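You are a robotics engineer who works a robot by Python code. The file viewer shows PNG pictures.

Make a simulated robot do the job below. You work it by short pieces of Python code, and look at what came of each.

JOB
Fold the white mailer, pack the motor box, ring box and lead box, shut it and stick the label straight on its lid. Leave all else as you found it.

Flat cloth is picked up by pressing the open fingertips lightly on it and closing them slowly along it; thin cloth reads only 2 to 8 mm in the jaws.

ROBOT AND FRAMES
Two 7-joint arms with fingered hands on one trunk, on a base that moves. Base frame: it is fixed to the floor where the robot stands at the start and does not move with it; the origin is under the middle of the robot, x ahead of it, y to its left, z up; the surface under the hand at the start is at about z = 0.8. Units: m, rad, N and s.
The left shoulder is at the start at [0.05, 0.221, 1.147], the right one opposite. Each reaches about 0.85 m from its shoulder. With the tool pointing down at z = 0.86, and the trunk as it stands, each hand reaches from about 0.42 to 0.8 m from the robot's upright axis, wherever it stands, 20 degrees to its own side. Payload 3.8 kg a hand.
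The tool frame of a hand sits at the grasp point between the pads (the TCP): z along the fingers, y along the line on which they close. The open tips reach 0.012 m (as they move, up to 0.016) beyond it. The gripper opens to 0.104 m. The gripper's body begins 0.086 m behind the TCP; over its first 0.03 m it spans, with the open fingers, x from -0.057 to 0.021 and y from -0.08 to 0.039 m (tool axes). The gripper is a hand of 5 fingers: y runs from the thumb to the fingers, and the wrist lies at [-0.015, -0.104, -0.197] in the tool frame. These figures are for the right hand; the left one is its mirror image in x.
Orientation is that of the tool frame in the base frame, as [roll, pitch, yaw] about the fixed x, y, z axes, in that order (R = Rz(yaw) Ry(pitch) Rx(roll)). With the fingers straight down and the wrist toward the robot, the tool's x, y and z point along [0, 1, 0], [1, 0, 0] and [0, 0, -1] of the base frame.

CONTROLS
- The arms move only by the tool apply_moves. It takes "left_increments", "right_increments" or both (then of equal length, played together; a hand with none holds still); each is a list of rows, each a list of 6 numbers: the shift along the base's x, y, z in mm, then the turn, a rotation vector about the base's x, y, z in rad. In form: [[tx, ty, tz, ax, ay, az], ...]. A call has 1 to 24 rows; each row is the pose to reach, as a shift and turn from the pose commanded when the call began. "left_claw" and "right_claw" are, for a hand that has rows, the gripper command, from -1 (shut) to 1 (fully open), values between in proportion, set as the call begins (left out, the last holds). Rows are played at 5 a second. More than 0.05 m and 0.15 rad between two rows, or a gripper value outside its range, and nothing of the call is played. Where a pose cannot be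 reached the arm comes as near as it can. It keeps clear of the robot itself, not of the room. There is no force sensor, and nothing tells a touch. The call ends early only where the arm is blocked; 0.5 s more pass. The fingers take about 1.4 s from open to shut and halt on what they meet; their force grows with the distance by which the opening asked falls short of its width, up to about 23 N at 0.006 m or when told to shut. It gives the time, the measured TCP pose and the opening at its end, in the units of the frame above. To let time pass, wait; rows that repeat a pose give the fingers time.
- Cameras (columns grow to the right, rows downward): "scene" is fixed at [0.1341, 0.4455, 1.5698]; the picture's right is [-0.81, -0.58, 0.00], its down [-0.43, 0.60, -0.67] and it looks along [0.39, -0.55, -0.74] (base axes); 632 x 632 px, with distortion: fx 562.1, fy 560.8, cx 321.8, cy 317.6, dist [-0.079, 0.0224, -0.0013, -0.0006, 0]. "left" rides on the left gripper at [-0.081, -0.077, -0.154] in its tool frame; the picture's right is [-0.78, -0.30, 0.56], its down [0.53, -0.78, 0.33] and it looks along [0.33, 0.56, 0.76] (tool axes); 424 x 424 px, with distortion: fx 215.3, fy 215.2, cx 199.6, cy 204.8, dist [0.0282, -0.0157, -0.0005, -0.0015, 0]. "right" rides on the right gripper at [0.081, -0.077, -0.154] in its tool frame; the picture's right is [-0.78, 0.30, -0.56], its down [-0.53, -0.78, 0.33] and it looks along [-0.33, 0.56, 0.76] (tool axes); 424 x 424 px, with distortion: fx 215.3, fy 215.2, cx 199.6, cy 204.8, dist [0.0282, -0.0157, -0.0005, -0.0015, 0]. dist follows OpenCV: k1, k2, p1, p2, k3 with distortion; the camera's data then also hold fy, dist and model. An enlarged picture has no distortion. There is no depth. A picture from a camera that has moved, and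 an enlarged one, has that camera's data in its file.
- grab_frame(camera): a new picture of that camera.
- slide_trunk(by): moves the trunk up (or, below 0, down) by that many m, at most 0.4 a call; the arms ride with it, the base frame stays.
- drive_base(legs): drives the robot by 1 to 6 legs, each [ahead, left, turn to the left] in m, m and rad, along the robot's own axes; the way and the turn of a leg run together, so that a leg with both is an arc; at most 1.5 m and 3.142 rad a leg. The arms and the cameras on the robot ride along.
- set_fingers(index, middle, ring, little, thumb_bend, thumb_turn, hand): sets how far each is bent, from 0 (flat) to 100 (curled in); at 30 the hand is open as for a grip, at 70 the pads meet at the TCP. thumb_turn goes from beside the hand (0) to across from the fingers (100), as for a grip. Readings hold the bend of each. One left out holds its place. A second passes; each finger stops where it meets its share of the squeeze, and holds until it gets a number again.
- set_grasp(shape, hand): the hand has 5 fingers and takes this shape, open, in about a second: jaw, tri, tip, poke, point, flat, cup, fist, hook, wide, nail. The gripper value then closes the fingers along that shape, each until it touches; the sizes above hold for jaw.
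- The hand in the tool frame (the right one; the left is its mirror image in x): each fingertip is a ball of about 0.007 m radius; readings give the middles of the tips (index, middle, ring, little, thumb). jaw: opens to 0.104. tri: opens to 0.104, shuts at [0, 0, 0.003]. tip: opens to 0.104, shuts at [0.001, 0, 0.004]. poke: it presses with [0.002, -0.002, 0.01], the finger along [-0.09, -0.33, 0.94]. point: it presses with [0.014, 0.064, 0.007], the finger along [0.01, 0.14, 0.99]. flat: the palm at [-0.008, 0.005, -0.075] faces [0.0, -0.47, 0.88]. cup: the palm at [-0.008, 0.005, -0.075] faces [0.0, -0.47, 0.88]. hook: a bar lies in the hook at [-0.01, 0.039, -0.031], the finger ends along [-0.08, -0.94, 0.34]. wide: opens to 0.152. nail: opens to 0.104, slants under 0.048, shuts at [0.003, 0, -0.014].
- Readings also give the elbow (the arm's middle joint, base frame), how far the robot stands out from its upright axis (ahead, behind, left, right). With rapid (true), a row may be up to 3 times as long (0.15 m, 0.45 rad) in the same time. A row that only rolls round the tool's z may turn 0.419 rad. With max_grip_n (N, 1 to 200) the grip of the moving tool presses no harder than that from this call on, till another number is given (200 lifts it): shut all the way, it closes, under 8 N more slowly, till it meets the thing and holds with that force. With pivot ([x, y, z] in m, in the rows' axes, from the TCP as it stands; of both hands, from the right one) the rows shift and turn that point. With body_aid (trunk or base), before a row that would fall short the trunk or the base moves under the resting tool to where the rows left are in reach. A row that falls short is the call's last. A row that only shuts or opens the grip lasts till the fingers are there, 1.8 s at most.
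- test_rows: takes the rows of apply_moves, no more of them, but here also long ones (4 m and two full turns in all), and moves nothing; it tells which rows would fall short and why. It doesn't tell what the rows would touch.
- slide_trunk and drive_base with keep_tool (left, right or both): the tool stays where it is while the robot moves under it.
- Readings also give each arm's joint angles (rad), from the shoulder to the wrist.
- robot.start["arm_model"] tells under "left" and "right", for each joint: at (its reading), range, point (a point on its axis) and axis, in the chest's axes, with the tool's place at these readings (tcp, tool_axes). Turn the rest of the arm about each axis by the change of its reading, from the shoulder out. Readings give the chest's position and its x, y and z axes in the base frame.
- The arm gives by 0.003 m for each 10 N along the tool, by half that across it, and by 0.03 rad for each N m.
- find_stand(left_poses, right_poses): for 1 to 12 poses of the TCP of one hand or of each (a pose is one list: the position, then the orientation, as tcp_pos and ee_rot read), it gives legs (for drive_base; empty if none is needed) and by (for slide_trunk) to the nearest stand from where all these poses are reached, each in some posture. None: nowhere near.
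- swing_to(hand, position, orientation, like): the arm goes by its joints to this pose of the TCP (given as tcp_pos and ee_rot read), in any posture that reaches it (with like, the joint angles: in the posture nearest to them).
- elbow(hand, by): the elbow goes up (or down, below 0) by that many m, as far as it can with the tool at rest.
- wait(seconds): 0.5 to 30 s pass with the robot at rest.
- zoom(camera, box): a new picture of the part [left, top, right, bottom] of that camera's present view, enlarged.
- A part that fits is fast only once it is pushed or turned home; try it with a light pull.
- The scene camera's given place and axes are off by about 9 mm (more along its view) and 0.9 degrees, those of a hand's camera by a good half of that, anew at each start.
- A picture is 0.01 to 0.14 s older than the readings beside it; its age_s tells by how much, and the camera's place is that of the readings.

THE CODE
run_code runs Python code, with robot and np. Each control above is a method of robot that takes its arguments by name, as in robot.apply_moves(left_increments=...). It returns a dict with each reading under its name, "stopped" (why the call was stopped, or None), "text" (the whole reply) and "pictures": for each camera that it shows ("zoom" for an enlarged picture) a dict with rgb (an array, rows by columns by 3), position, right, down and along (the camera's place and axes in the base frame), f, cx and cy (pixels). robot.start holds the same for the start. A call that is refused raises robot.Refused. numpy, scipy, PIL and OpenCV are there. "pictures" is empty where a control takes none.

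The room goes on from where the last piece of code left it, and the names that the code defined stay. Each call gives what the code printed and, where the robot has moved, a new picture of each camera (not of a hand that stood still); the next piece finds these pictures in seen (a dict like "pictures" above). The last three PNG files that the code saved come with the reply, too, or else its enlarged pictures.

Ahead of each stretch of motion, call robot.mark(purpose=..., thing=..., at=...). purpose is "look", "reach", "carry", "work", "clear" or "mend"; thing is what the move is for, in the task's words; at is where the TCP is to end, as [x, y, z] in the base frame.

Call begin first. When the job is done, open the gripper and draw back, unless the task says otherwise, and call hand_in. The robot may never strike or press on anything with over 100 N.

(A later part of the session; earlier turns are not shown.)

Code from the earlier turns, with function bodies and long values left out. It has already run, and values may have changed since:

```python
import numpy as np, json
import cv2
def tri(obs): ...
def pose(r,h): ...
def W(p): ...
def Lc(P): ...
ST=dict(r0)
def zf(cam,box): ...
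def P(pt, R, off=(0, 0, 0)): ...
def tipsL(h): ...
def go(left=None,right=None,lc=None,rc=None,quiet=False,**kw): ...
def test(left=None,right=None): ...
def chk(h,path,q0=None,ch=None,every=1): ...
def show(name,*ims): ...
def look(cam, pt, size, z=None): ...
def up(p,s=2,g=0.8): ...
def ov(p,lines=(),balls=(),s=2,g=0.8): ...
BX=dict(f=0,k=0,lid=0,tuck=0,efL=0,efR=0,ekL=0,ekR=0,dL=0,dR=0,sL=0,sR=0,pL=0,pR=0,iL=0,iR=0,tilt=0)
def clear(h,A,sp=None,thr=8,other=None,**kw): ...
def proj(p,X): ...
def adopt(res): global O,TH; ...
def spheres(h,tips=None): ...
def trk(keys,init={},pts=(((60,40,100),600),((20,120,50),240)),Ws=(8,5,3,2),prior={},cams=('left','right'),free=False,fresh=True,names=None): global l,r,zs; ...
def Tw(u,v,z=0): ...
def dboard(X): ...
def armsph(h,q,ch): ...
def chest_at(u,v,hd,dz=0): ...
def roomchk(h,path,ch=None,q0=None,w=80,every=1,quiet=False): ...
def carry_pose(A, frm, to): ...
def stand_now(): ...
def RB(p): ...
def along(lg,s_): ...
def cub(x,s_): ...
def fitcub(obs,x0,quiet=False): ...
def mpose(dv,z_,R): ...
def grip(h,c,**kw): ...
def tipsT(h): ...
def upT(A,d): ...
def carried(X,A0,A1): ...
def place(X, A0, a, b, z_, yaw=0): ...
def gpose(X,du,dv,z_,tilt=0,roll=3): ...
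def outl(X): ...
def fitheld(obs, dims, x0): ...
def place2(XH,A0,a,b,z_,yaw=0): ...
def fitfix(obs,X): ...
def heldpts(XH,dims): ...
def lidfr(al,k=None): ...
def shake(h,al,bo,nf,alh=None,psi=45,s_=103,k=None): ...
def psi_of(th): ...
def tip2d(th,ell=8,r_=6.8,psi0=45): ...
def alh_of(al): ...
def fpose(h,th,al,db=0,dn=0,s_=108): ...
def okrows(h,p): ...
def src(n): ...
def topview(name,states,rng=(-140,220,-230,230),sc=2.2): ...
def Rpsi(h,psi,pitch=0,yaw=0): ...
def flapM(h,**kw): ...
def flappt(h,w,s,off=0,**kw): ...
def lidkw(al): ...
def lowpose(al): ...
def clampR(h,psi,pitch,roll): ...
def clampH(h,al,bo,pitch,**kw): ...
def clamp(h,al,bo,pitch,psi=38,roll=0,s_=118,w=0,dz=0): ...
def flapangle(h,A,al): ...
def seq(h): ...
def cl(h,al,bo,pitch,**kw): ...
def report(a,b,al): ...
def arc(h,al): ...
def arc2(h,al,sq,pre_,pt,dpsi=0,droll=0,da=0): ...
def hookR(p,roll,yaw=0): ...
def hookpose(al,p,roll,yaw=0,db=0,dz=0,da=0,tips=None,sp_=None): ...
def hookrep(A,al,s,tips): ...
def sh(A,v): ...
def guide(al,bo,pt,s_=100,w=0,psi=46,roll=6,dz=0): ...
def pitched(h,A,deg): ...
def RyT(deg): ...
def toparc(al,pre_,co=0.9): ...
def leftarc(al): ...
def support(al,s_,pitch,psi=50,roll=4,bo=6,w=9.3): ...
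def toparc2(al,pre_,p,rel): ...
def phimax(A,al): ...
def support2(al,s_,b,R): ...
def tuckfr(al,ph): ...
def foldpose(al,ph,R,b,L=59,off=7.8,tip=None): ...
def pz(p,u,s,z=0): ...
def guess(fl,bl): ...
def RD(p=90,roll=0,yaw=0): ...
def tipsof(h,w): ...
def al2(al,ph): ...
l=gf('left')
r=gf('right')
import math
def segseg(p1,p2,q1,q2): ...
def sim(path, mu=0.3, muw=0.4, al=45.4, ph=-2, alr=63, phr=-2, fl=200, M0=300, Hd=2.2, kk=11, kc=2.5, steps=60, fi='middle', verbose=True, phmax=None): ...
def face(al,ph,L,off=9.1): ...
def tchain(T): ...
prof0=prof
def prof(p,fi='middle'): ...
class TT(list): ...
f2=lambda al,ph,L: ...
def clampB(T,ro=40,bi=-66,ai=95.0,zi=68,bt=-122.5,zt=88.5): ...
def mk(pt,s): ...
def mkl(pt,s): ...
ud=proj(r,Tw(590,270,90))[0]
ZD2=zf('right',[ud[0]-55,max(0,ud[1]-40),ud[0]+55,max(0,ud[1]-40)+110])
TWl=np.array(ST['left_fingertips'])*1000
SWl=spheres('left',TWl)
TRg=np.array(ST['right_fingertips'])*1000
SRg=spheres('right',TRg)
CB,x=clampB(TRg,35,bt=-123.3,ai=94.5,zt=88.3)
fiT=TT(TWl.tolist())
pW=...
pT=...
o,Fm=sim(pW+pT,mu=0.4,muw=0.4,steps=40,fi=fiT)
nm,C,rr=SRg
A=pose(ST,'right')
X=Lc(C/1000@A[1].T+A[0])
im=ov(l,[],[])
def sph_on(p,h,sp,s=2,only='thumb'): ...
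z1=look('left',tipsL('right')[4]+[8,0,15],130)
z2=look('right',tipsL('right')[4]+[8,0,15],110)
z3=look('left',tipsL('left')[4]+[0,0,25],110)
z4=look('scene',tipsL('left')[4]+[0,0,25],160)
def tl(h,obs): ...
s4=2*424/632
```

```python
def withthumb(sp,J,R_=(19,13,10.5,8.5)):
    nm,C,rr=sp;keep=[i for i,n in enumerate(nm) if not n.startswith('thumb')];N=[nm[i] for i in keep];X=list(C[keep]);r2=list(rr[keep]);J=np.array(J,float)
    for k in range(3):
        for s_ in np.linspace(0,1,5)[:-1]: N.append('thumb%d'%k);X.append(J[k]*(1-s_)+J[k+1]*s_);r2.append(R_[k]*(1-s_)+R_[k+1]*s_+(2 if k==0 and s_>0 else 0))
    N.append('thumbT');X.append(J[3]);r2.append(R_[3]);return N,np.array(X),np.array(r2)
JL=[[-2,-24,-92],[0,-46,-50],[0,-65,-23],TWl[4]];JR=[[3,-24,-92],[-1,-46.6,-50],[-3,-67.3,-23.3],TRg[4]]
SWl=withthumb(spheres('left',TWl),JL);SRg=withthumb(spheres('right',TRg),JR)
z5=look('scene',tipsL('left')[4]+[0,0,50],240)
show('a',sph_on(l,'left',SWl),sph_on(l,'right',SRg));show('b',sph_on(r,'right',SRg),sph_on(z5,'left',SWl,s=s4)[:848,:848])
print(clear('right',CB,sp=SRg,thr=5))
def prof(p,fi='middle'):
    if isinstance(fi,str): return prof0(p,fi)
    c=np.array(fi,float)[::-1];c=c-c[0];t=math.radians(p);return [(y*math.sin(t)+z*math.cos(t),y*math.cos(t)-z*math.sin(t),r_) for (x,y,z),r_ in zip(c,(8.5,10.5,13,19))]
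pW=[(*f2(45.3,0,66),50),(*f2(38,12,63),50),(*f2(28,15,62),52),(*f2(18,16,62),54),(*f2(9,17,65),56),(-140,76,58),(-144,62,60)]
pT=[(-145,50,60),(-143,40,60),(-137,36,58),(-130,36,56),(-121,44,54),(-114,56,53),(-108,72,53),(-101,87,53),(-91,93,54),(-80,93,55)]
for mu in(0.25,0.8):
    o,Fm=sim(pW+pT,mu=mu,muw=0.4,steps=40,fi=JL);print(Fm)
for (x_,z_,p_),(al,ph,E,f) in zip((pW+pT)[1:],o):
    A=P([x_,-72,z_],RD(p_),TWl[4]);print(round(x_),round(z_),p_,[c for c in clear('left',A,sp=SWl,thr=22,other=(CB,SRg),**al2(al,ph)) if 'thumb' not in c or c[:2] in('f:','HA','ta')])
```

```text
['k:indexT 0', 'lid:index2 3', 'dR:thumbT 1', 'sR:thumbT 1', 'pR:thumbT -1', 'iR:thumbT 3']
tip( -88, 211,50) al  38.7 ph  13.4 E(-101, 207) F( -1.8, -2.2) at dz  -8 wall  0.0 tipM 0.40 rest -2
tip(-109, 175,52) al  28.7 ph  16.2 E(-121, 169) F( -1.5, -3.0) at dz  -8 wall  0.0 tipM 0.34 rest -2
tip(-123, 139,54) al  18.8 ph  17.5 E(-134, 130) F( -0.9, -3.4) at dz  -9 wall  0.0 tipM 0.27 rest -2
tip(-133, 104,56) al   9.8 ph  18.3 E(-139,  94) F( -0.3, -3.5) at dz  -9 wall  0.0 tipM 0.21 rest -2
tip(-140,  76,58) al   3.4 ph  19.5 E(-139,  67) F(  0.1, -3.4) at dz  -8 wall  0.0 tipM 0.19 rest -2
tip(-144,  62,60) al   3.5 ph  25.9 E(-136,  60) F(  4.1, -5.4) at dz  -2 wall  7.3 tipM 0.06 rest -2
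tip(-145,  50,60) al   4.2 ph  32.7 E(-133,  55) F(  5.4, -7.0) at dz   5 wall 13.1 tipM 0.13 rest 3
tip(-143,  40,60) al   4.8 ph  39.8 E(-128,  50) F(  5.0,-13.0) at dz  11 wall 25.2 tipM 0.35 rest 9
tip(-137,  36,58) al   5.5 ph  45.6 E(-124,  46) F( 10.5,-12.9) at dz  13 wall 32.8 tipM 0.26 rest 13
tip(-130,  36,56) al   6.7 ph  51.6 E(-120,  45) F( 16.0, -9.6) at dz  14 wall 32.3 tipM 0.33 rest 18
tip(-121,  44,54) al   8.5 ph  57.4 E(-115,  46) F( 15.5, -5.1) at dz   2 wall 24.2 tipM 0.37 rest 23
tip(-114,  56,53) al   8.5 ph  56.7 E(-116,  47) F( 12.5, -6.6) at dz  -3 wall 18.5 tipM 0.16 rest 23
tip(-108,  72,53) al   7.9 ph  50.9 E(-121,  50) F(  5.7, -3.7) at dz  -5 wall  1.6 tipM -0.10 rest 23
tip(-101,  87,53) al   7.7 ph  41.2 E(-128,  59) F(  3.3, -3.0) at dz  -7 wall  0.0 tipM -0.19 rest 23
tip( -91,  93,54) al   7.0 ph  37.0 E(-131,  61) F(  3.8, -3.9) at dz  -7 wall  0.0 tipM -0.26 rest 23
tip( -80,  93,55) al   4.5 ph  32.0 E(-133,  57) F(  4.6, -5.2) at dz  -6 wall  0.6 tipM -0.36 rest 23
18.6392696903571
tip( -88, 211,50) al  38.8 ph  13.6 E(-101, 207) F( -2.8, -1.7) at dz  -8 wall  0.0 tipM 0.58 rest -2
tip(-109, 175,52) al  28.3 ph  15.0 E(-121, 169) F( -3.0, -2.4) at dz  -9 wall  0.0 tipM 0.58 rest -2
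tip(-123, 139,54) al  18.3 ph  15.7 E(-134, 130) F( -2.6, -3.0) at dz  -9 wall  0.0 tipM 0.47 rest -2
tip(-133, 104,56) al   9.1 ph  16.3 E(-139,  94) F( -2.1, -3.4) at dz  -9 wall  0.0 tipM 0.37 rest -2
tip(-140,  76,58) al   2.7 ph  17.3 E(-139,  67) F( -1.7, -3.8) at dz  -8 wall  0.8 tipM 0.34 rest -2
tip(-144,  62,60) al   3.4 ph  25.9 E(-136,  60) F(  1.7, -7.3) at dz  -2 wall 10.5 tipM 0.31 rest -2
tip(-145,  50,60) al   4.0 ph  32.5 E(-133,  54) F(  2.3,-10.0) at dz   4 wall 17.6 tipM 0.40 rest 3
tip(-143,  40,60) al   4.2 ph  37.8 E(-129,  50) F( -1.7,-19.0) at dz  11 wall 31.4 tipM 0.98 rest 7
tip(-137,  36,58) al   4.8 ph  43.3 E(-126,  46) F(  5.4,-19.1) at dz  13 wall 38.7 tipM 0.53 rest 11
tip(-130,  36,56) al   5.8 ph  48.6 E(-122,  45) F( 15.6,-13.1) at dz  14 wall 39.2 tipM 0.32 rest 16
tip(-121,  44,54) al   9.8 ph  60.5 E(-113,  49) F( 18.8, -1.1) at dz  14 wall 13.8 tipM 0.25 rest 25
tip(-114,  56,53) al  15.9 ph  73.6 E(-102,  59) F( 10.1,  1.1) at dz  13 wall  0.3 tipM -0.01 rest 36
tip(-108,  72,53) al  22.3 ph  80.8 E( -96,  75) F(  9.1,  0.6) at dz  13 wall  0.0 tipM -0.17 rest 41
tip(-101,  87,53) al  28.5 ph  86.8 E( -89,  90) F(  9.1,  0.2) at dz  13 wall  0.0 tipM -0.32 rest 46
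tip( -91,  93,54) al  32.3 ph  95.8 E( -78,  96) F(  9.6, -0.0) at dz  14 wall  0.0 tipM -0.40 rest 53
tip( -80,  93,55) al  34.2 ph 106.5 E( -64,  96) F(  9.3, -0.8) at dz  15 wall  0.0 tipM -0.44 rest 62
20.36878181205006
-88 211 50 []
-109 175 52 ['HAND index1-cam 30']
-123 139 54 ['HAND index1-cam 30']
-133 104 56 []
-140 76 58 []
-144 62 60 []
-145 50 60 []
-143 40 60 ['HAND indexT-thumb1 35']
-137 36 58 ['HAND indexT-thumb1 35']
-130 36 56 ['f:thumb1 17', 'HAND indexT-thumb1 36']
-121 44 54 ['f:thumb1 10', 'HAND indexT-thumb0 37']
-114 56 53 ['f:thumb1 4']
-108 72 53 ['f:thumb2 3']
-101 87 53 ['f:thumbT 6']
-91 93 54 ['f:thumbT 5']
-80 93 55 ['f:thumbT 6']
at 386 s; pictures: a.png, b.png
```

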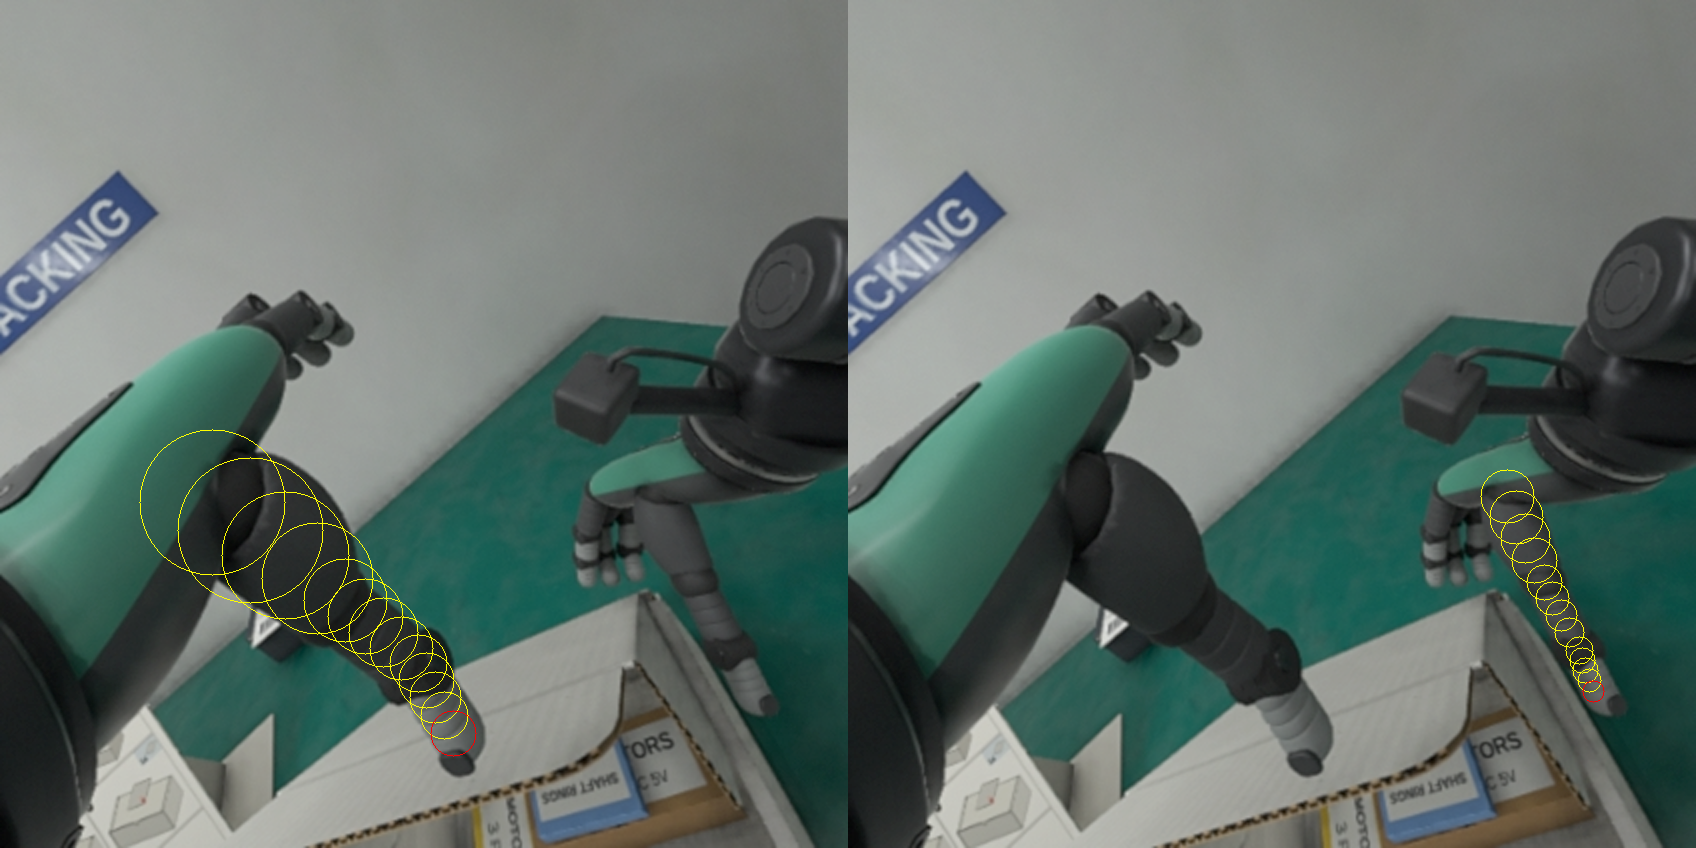

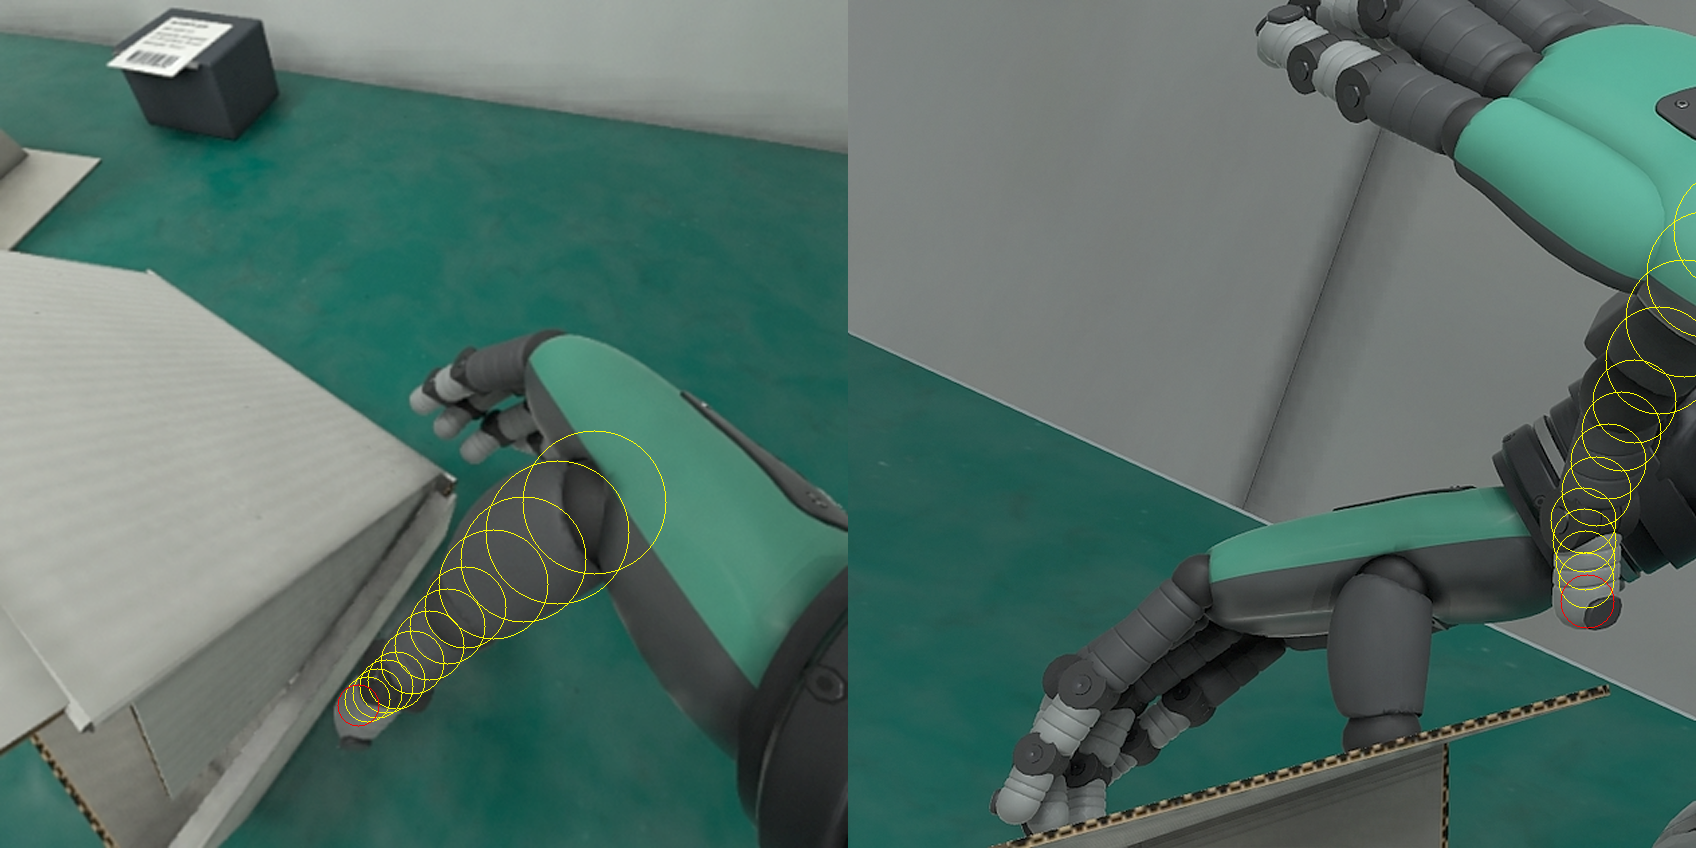

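```python
JL=[[-2,-24,-92],[0,-45,-49],[0,-64,-22],TWl[4]];SWl=withthumb(spheres('left',TWl),JL)
pW=[(*f2(45.3,0,67),50),(*f2(38,12,62),50),(*f2(28,15,59),52),(*f2(18,16,59),54),(*f2(9,17,63),56),(-140,76,58),(-145,62,60)]
pT=[(-150,48,60),(-154,36,60),(-154,26,59),(-146,25,58),(-138,29,58),(-131,39,58),(-124,53,58),(-117,69,58),(-108,83,58),(-97,91,57),(-86,92,56)]
for mu in(0.2,0.8):
    o,Fm=sim(pW+pT,mu=mu,muw=0.4,steps=40,fi=JL);print(Fm)
for (x_,z_,p_),(al,ph,E,f) in zip((pW+pT)[1:],o):
    A=P([x_,-72,z_],RD(p_),TWl[4]);print(round(x_),round(z_),p_,[c for c in clear('left',A,sp=SWl,thr=22,other=(CB,SRg),**al2(al,ph)) if 'thumb' not in c or c[:2] in('f:','HA') or c[:3]=='tab'])
Lall=[P([x_,-72,z_],RD(p_),TWl[4]) for x_,z_,p_ in pW+pT]
q=chk('left',Lall,every=2);test(left=Lall)
```

```text
tip( -88, 210,50) al  38.9 ph  13.9 E(-101, 207) F( -1.4, -2.5) at dz  -8 wall  0.0 tipM 0.32 rest -2
tip(-106, 174,52) al  28.8 ph  16.5 E(-121, 169) F( -1.4, -3.2) at dz  -8 wall  0.0 tipM 0.31 rest -2
tip(-120, 139,54) al  18.7 ph  17.1 E(-134, 130) F( -0.8, -3.5) at dz  -9 wall  0.0 tipM 0.25 rest -2
tip(-131, 104,56) al   9.7 ph  18.0 E(-139,  94) F( -0.2, -3.6) at dz  -9 wall  0.0 tipM 0.20 rest -2
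tip(-140,  76,58) al   3.4 ph  19.5 E(-139,  67) F(  0.3, -3.4) at dz  -8 wall  0.0 tipM 0.18 rest -2
tip(-145,  62,60) al   3.4 ph  25.4 E(-136,  60) F(  3.9, -5.2) at dz  -2 wall  6.7 tipM 0.06 rest -2
tip(-150,  48,60) al   3.9 ph  30.9 E(-134,  56) F(  2.6, -9.2) at dz   9 wall 14.7 tipM 0.33 rest 1
tip(-154,  36,60) al   5.1 ph  36.9 E(-130,  54) F(  7.1, -2.1) at dz  18 wall  3.6 tipM 0.08 rest 6
tip(-154,  26,59) al   5.2 ph  37.1 E(-130,  54) F(  7.7, -2.1) at dz  28 wall  4.0 tipM 0.10 rest 6
tip(-146,  25,58) al   7.2 ph  46.4 E(-124,  52) F( 11.6,  1.4) at dz  27 wall  0.0 tipM 0.17 rest 14
tip(-138,  29,58) al  10.8 ph  58.0 E(-116,  54) F( 10.1,  1.5) at dz  25 wall  0.0 tipM 0.12 rest 23
tip(-131,  39,58) al  14.9 ph  67.1 E(-109,  61) F(  8.9,  1.3) at dz  22 wall  0.0 tipM 0.04 rest 30
tip(-124,  53,58) al  20.9 ph  75.2 E(-101,  74) F(  8.4,  1.0) at dz  21 wall  0.0 tipM -0.08 rest 37
tip(-117,  69,58) al  27.4 ph  81.6 E( -94,  91) F(  8.2,  0.7) at dz  22 wall  0.0 tipM -0.21 rest 42
tip(-108,  83,58) al  33.6 ph  88.2 E( -85, 105) F(  8.4,  0.5) at dz  22 wall  0.0 tipM -0.33 rest 47
tip( -97,  91,57) al  38.2 ph  95.9 E( -75, 113) F(  8.5,  0.4) at dz  22 wall  0.0 tipM -0.40 rest 53
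tip( -86,  92,56) al  40.6 ph 104.3 E( -64, 114) F(  8.1, -0.2) at dz  22 wall  0.0 tipM -0.42 rest 60
11.991975900815463
tip( -88, 210,50) al  39.3 ph  15.2 E(-101, 206) F( -0.2, -3.3) at dz  -8 wall  0.0 tipM 0.09 rest -2
tip(-106, 174,52) al  29.7 ph  19.4 E(-120, 168) F(  0.8, -4.1) at dz  -8 wall  0.0 tipM -0.02 rest -2
tip(-120, 139,54) al  19.0 ph  18.2 E(-134, 130) F( -1.7, -3.5) at dz  -9 wall  0.0 tipM 0.36 rest -2
tip(-131, 104,56) al   9.1 ph  16.0 E(-140,  94) F( -2.1, -3.4) at dz  -9 wall  0.0 tipM 0.37 rest -2
tip(-140,  76,58) al   2.6 ph  17.2 E(-139,  67) F( -1.8, -4.0) at dz  -8 wall  1.1 tipM 0.35 rest -2
tip(-145,  62,60) al   3.3 ph  25.3 E(-136,  60) F(  1.2, -7.2) at dz  -2 wall 10.0 tipM 0.34 rest -2
tip(-150,  48,60) al   3.6 ph  29.9 E(-134,  56) F( -2.8,-12.7) at dz   9 wall 18.1 tipM 0.82 rest 1
tip(-154,  36,60) al   4.9 ph  37.2 E(-130,  53) F(  5.8, -5.6) at dz  17 wall 11.1 tipM 0.11 rest 6
tip(-154,  26,59) al   5.0 ph  37.6 E(-130,  53) F(  6.2, -5.7) at dz  27 wall 11.5 tipM 0.12 rest 7
tip(-146,  25,58) al   6.6 ph  46.0 E(-124,  50) F( 11.4, -1.2) at dz  25 wall  6.1 tipM 0.21 rest 13
tip(-138,  29,58) al  10.5 ph  57.7 E(-116,  53) F( 10.5,  1.7) at dz  24 wall  0.0 tipM 0.13 rest 23
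tip(-131,  39,58) al  15.7 ph  67.3 E(-109,  63) F(  9.2,  1.5) at dz  24 wall  0.0 tipM 0.02 rest 31
tip(-124,  53,58) al  21.8 ph  75.4 E(-101,  77) F(  8.5,  1.0) at dz  24 wall  0.0 tipM -0.10 rest 37
tip(-117,  69,58) al  28.3 ph  81.5 E( -94,  94) F(  8.3,  0.6) at dz  25 wall  0.0 tipM -0.24 rest 42
tip(-108,  83,58) al  34.5 ph  87.9 E( -85, 108) F(  8.4,  0.4) at dz  25 wall  0.0 tipM -0.36 rest 47
tip( -97,  91,57) al  39.2 ph  95.4 E( -75, 116) F(  8.6,  0.3) at dz  25 wall  0.0 tipM -0.43 rest 53
tip( -86,  92,56) al  41.6 ph 103.8 E( -64, 117) F(  8.1, -0.2) at dz  25 wall  0.0 tipM -0.45 rest 60
14.081625360924493
-88 210 50 []
-106 174 52 ['HAND index1-cam 30']
-120 139 54 ['HAND index1-cam 29']
-131 104 56 []
-140 76 58 []
-145 62 60 []
-150 48 60 []
-154 36 60 ['HAND indexT-thumb1 36']
-154 26 59 ['lid:middleT 14', 'table:thumbT 18', 'HAND indexT-thumb2 34']
-146 25 58 ['lid:middleT 14', 'table:thumbT 17', 'HAND indexT-thumb1 34']
-138 29 58 ['f:thumb0 21', 'lid:middleT 13', 'table:thumbT 21', 'HAND indexT-thumb1 34']
-131 39 58 ['f:thumb1 15', 'lid:middleT 16', 'HAND indexT-thumb1 35']
-124 53 58 ['f:thumb1 10', 'lid:index0 17', 'HAND indexT-thumb0 36']
-117 69 58 ['f:thumb2 6', 'lid:index0 17']
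-108 83 58 ['f:thumb2 8', 'lid:index0 17']
-97 91 57 ['f:thumbT 6', 'lid:palm 15']
-86 92 56 ['f:thumbT 4', 'lid:palm 10']
0 [ 1.58  0.11 -1.38  1.65  0.2  -1.19  1.28] e0.0 elb [-361.  222.  315.] wr [-196.  -57.  370.]
2 [ 1.47  0.18 -1.48  1.81  0.09 -1.25  1.37] e0.0 elb [-376.  239.  279.] wr [-234.  -57.  305.]
4 [ 1.36  0.2  -1.57  1.82  0.01 -1.25  1.44] e0.0 elb [-388.  242.  248.] wr [-249.  -57.  244.]
6 [ 1.31  0.21 -1.62  1.8   0.   -1.23  1.46] e0.0 elb [-394.  240.  232.] wr [-253.  -57.  210.]
8 [ 1.27  0.21 -1.66  1.79 -0.06 -1.22  1.5 ] e0.0 elb [-400.  240.  220.] wr [-262.  -57.  184.]
10 [ 1.25  0.2  -1.67  1.75 -0.13 -1.19  1.53] e0.0 elb [-401.  237.  215.] wr [-260.  -57.  169.]
12 [ 1.28  0.19 -1.65  1.72 -0.08 -1.17  1.51] e0.0 elb [-395.  233.  223.] wr [-245.  -57.  183.]
14 [ 1.33  0.17 -1.6   1.71 -0.01 -1.17  1.46] e0.0 elb [-387.  232.  238.] wr [-231.  -57.  213.]
16 [ 1.37  0.14 -1.57  1.66  0.03 -1.15  1.43] e0.0 elb [-380.  227.  249.] wr [-213.  -57.  233.]
17 [ 1.37  0.13 -1.57  1.62  0.02 -1.12  1.43] e0.0 elb [-377.  223.  250.] wr [-204.  -57.  232.]
every row is in reach
left fingertips at the last pose, as now bent (base frame): [[0.328, -0.584, 0.984], [0.337, -0.569, 0.983], [0.344, -0.554, 0.987], [0.339, -0.531, 0.997], [0.213, -0.506, 0.892]]
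at 386 s; pictures: scene
```

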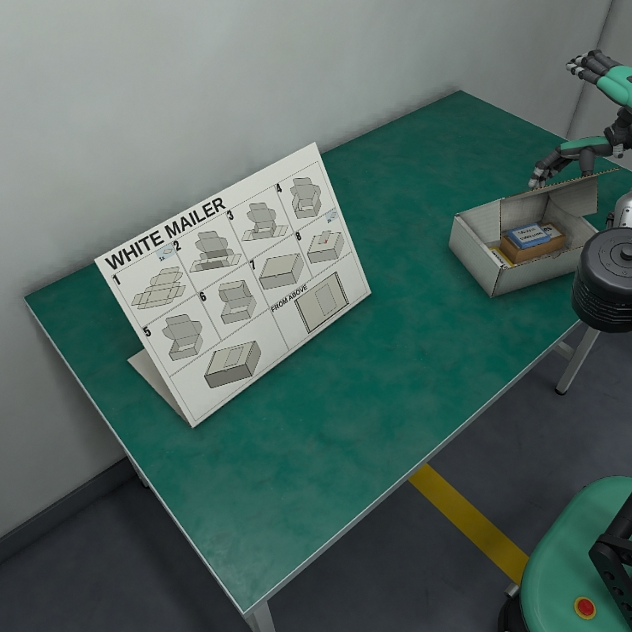

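```python
def LT(x,z,p,b=-72): return P([x,b,z],RD(p),TWl[4])
def ip(a,b,n): return [tuple(np.array(a)*(1-s)+np.array(b)*s) for s in np.linspace(0,1,n+1)[1:]]
Lp=[LT(-69,261,54),LT(-65,253,52),LT(*pW[0])]+[LT(*w) for w in ip(pW[0],pW[1],2)+ip(pW[1],pW[2],2)+ip(pW[2],pW[3],2)]
Rp=[sh(CB,[7,-6,10]),sh(CB,[2,-1,3]),CB]
print(okrows('left',Lp),okrows('right',Rp))
robot.mark(purpose='work',thing='mailer lid',at=Lp[-1][0].tolist())
go(left=Lp,right=Rp)
for h in('left','right'): print(tipsL(h).round(0).tolist())
res=trk(['lid','tuck'],init=al2(19,16),pts=(((0,20,80),440),),Ws=(10,6,4,3,2),free=True)
```

```text
True True
TEXT ["left joints allow a turn about the tool's z of: [1.396, -1.396]", "right joints allow a turn about the tool's z of: [0.175, -0.873]"]
left tcp [-42.7 -72.4 175.5] err [ 0.2 -0.3 -0.2] rot [-2. -4. -3.] w 0.1516 bend [14.0, 16.0, 13.0, 1.0, 0.0, 100.0] q [1.426, 0.19, -1.539, 1.819, 0.047, -1.253, 1.421]
right tcp [ 48.1 -89.7  74.6] err [-1.   0.8  0. ] rot [-8. -3. -1.] w 0.1134 bend [35.0, 39.0, 44.0, 36.0, 6.0, 98.0] q [-0.892, 2.414, 0.382, 1.522, 0.073, 0.284, 2.789]
[[16.0, -78.0, 236.0], [16.0, -62.0, 235.0], [14.0, -44.0, 239.0], [-1.0, -28.0, 248.0], [-119.0, -72.0, 138.0]]
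[[94.0, -65.0, 68.0], [93.0, -80.0, 59.0], [93.0, -97.0, 54.0], [110.0, -113.0, 57.0], [-20.0, -122.0, 86.0]]
{'da': -2.0, 'db': 4.2, 'dz': 0.9, 'rx': 0.2, 'ry': 0.4, 'rz': 1.6, 'lid': 81.4, 'tuck': 1.4} off [-0.6  1.7 -0.4  0.6  0.7  0.4] n 122 med 0.19 inl 1.00
at 388 s; pictures: scene, right, left, a.png, b.png
```

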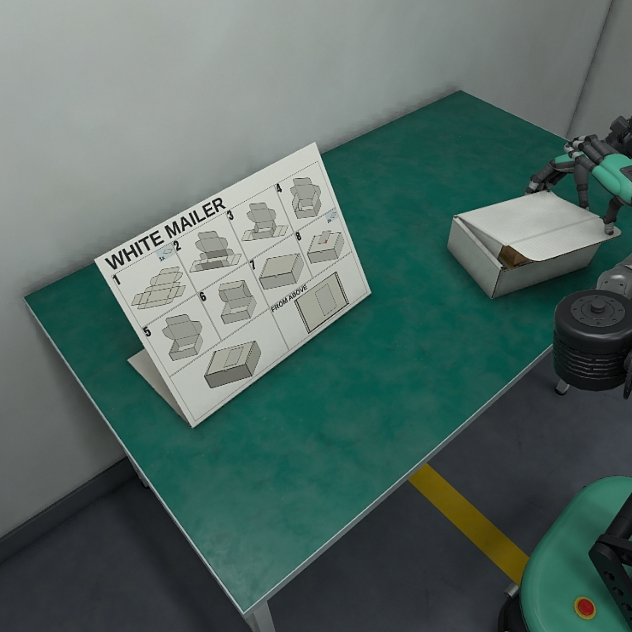

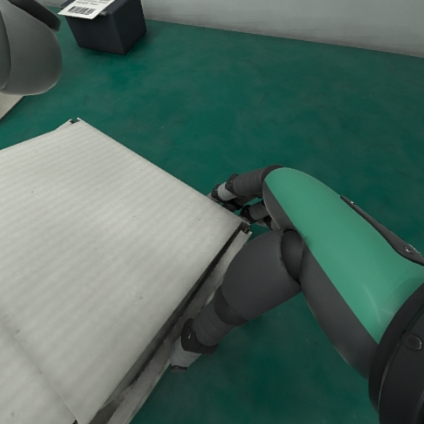

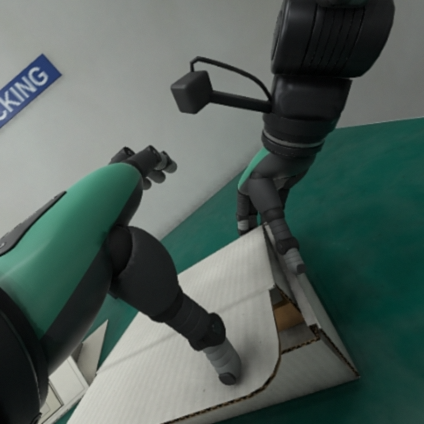

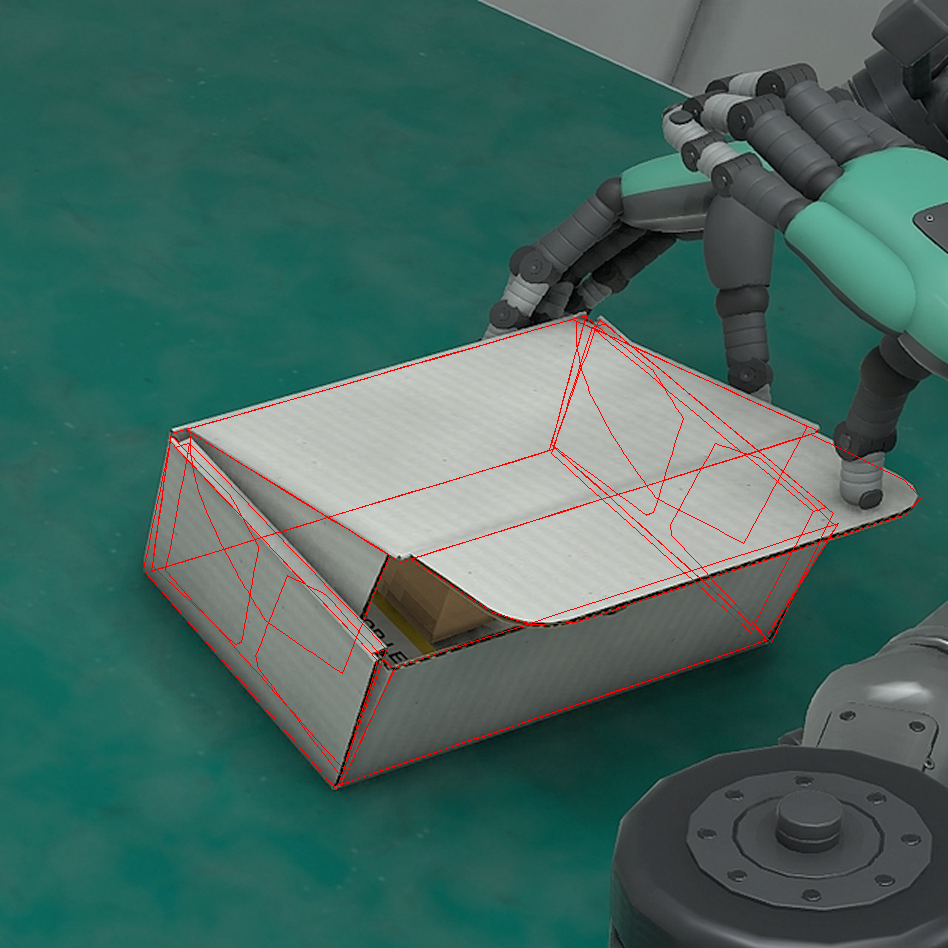

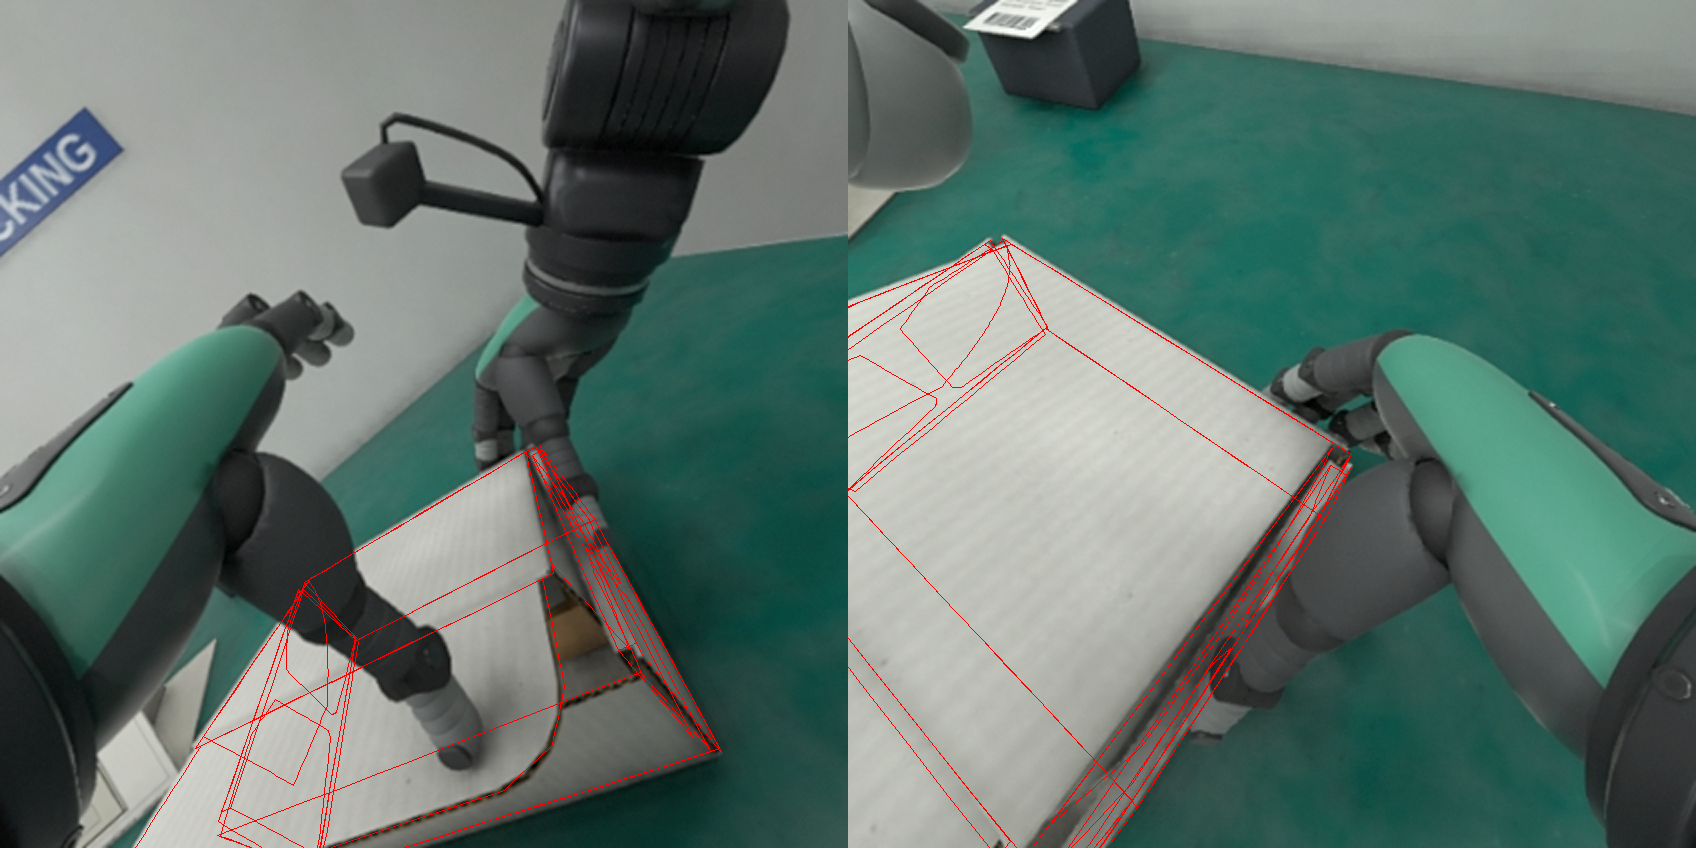

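```python
adopt(res)
print(tipsL('left').round(1).tolist(),tipsL('right').round(1).tolist())
t0=tipsL('left')[4]
pW2=[(t0[0],t0[2],54),(-126,114,55),(-135,93,56),(-141,81,57),(-145,68,58),(-148,56,59)]
pT=[(-151,45,59),(-154,35,59),(-154,26,59),(-146,25,58),(-138,29,58)]
for mu in(0.25,0.8):
    o,Fm=sim(pW2+pT,mu=mu,muw=0.4,steps=40,fi=JL,al=14,ph=1.4,alr=38,phr=0,fl=100,M0=450,Hd=1,kk=14);print(Fm)
Lp=[LT(*w,b=-72.5) for w in [(-122,126,54.5)]+pW2[1:2]+[(-130.5,103,55.5)]+pW2[2:]]
print(okrows('left',Lp))
robot.mark(purpose='work',thing='mailer tuck',at=Lp[-1][0].tolist())
go(left=Lp)
for h in('left','right'): print(tipsL(h).round(0).tolist())
res=trk(['lid','tuck'],init=al2(3,25),pts=(((0,20,60),440),),Ws=(10,6,4,3,2),free=True)
```

```text
O [ 0.323 -0.484  0.799] TH -29.71 edge a -181.6
[[15.9, -82.7, 235.6], [16.6, -66.3, 235.3], [15.0, -48.5, 238.5], [-0.4, -31.7, 247.6], [-118.8, -73.3, 138.5]] [[93.6, -72.1, 68.0], [92.6, -86.5, 59.3], [91.8, -103.8, 53.6], [109.1, -120.5, 57.3], [-21.4, -126.0, 86.4]]
tip(-126, 114,55) al  10.3 ph  11.3 E(-140, 105) F( -0.6, -2.8) at dz  -9 wall  0.0 tipM 0.20 rest 0
tip(-135,  93,56) al   5.5 ph  13.5 E(-141,  83) F( -0.3, -3.0) at dz  -9 wall  0.0 tipM 0.19 rest 0
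tip(-141,  81,57) al   3.1 ph  14.7 E(-140,  72) F( -0.1, -3.1) at dz  -9 wall  0.0 tipM 0.19 rest 0
tip(-145,  68,58) al   2.9 ph  20.6 E(-138,  64) F(  3.6, -5.0) at dz  -4 wall  5.7 tipM 0.06 rest 0
tip(-148,  56,59) al   3.4 ph  26.2 E(-136,  60) F(  4.8, -6.8) at dz   4 wall 10.1 tipM 0.11 rest 0
tip(-151,  45,59) al   3.8 ph  31.4 E(-133,  55) F(  3.5,-11.6) at dz  10 wall 18.5 tipM 0.43 rest 0
tip(-154,  35,59) al   4.8 ph  34.8 E(-132,  55) F(  9.5, -3.1) at dz  20 wall  4.8 tipM 0.15 rest 2
tip(-154,  26,59) al   4.8 ph  35.3 E(-131,  55) F( 10.3, -3.4) at dz  29 wall  5.7 tipM 0.18 rest 2
tip(-146,  25,58) al   6.8 ph  44.8 E(-125,  52) F( 14.5,  1.2) at dz  27 wall  0.0 tipM 0.24 rest 11
tip(-138,  29,58) al  11.2 ph  57.4 E(-117,  56) F( 12.3,  1.3) at dz  27 wall  0.0 tipM 0.15 rest 23
14.814559529569598
tip(-126, 114,55) al  10.1 ph  10.7 E(-140, 105) F( -2.1, -2.6) at dz  -9 wall  0.0 tipM 0.34 rest 0
tip(-135,  93,56) al   5.2 ph  12.6 E(-141,  83) F( -1.8, -3.0) at dz  -9 wall  0.0 tipM 0.32 rest 0
tip(-141,  81,57) al   2.7 ph  13.7 E(-140,  72) F( -1.6, -3.1) at dz  -9 wall  0.0 tipM 0.30 rest 0
tip(-145,  68,58) al   2.8 ph  20.9 E(-138,  64) F(  1.3, -6.3) at dz  -4 wall  7.5 tipM 0.28 rest 0
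tip(-148,  56,59) al   3.3 ph  26.3 E(-136,  59) F(  1.7, -9.0) at dz   3 wall 13.0 tipM 0.40 rest 0
tip(-151,  45,59) al   3.5 ph  30.3 E(-134,  55) F( -3.2,-15.8) at dz  10 wall 22.7 tipM 1.03 rest 0
tip(-154,  35,59) al   4.6 ph  35.6 E(-131,  53) F(  7.5, -7.0) at dz  18 wall 12.7 tipM 0.17 rest 3
tip(-154,  26,59) al   4.7 ph  36.3 E(-131,  53) F(  8.0, -7.4) at dz  27 wall 13.9 tipM 0.19 rest 3
tip(-146,  25,58) al   6.3 ph  44.6 E(-125,  50) F( 13.8, -2.3) at dz  25 wall  7.9 tipM 0.28 rest 11
tip(-138,  29,58) al  10.2 ph  56.7 E(-117,  53) F( 12.4,  1.4) at dz  24 wall  0.0 tipM 0.18 rest 22
16.12864263116053
True
TEXT ["left joints allow a turn about the tool's z of: [2.618, -1.396]"]
left tcp [-67.  -73.3  86.2] err [ 0.9 -0.7 -0.1] rot [ 1.  1. -1.] w 0.1516 bend [14.0, 16.0, 13.0, 1.0, 0.0, 100.0] q [1.312, 0.194, -1.642, 1.792, -0.024, -1.258, 1.501]
[[-3.0, -79.0, 141.0], [-3.0, -63.0, 140.0], [-4.0, -45.0, 144.0], [-20.0, -29.0, 157.0], [-148.0, -71.0, 58.0]]
[[94.0, -72.0, 68.0], [93.0, -86.0, 59.0], [92.0, -104.0, 53.0], [109.0, -120.0, 57.0], [-21.0, -124.0, 86.0]]
{'da': -3.5, 'db': 1.5, 'dz': 0.8, 'rx': 0.1, 'ry': 0.1, 'rz': 0.1, 'lid': 95.8, 'tuck': 11.5} off [ 0.3  1.2  0.5 -0.4 -0.1  0.3] n 31 med 0.32 inl 1.00
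at 390 s; pictures: scene, left, a.png, b.png
```

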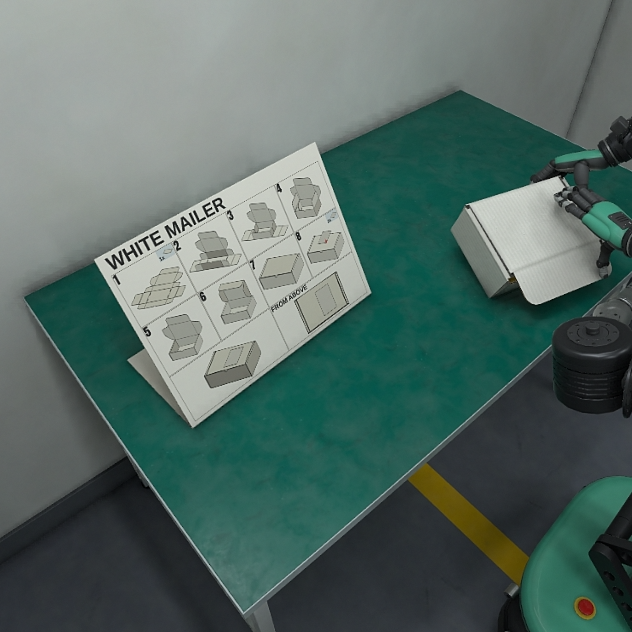

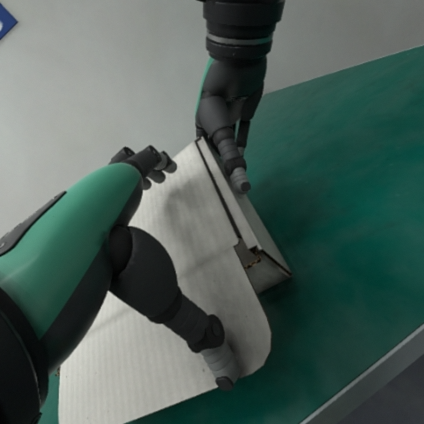

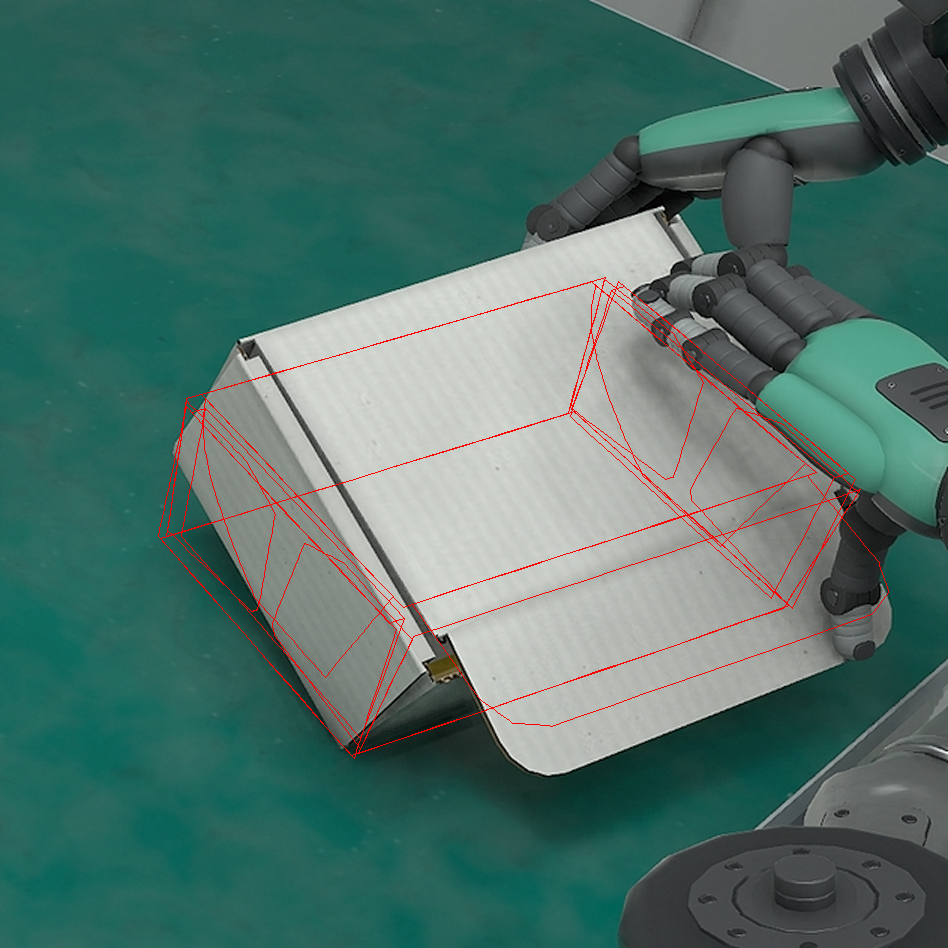

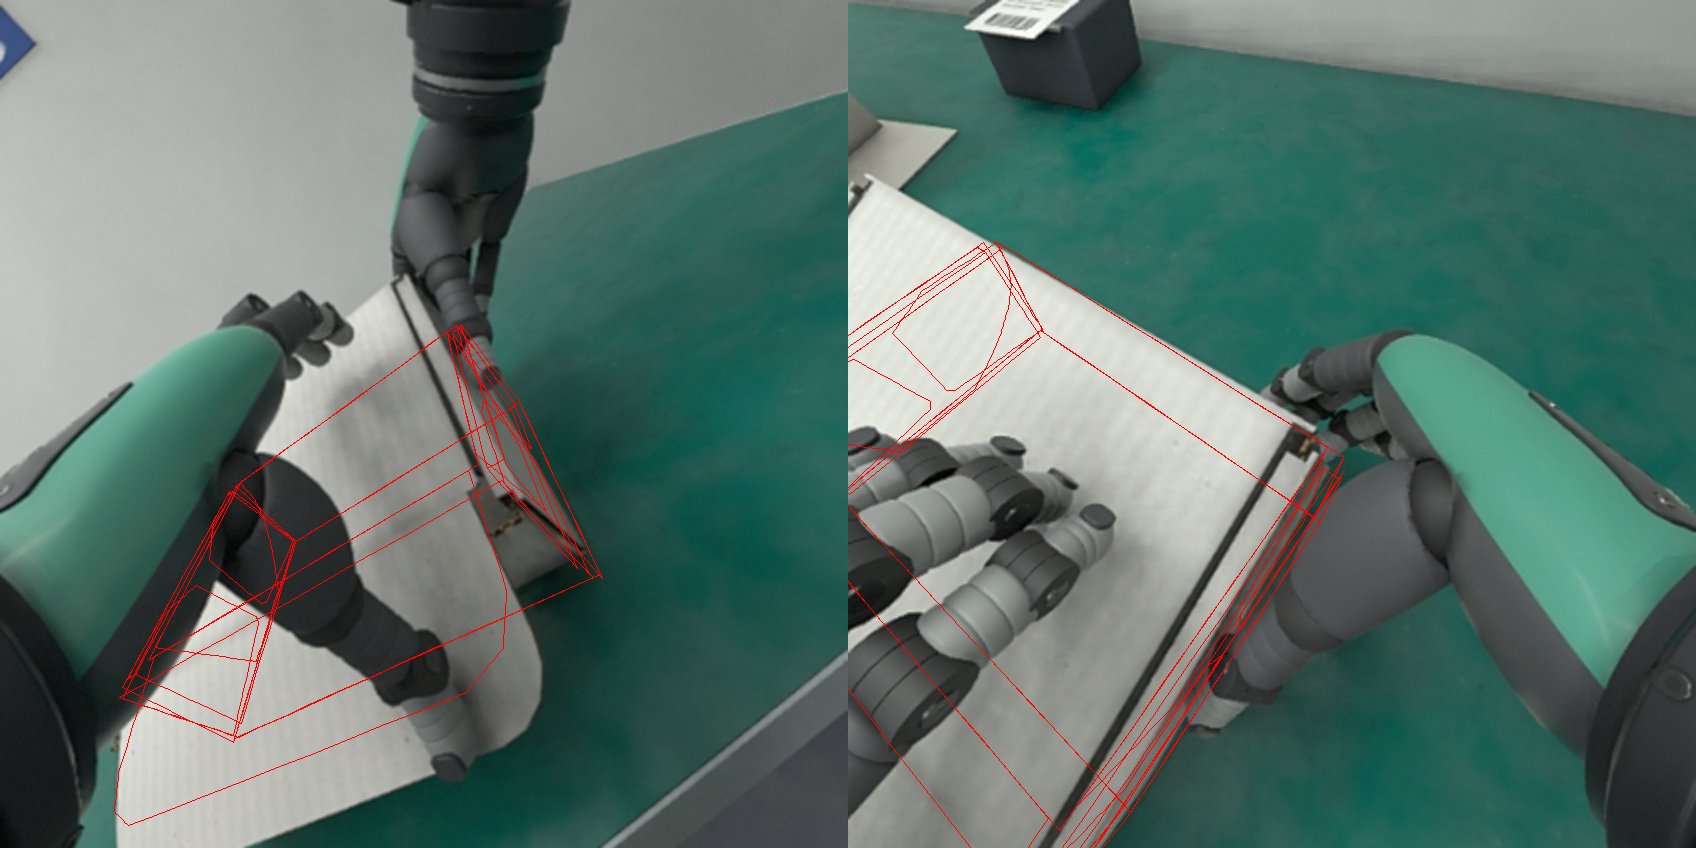

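```python
th=np.radians(18)
res=trk(['lid','tuck'],init=dict(ry=-18,dz=79*np.sin(th),da=-2-79*(1-np.cos(th)),db=2,**al2(1,5)),pts=(((0,20,60),440),),Ws=(14,10,6,4,3,2),free=True,prior=dict(dz=0.1,ry=0.2))
```

```text
{'da': -1.8, 'db': 7.0, 'dz': 37.1, 'rx': 0.6, 'ry': -19.1, 'rz': 2.3, 'lid': 97.9, 'tuck': 7.6} off [-0.6 -0.6 -2.3 -0.4  1.5  0. ] n 107 med 0.19 inl 1.00
at 390 s; pictures: a.png, b.png
```

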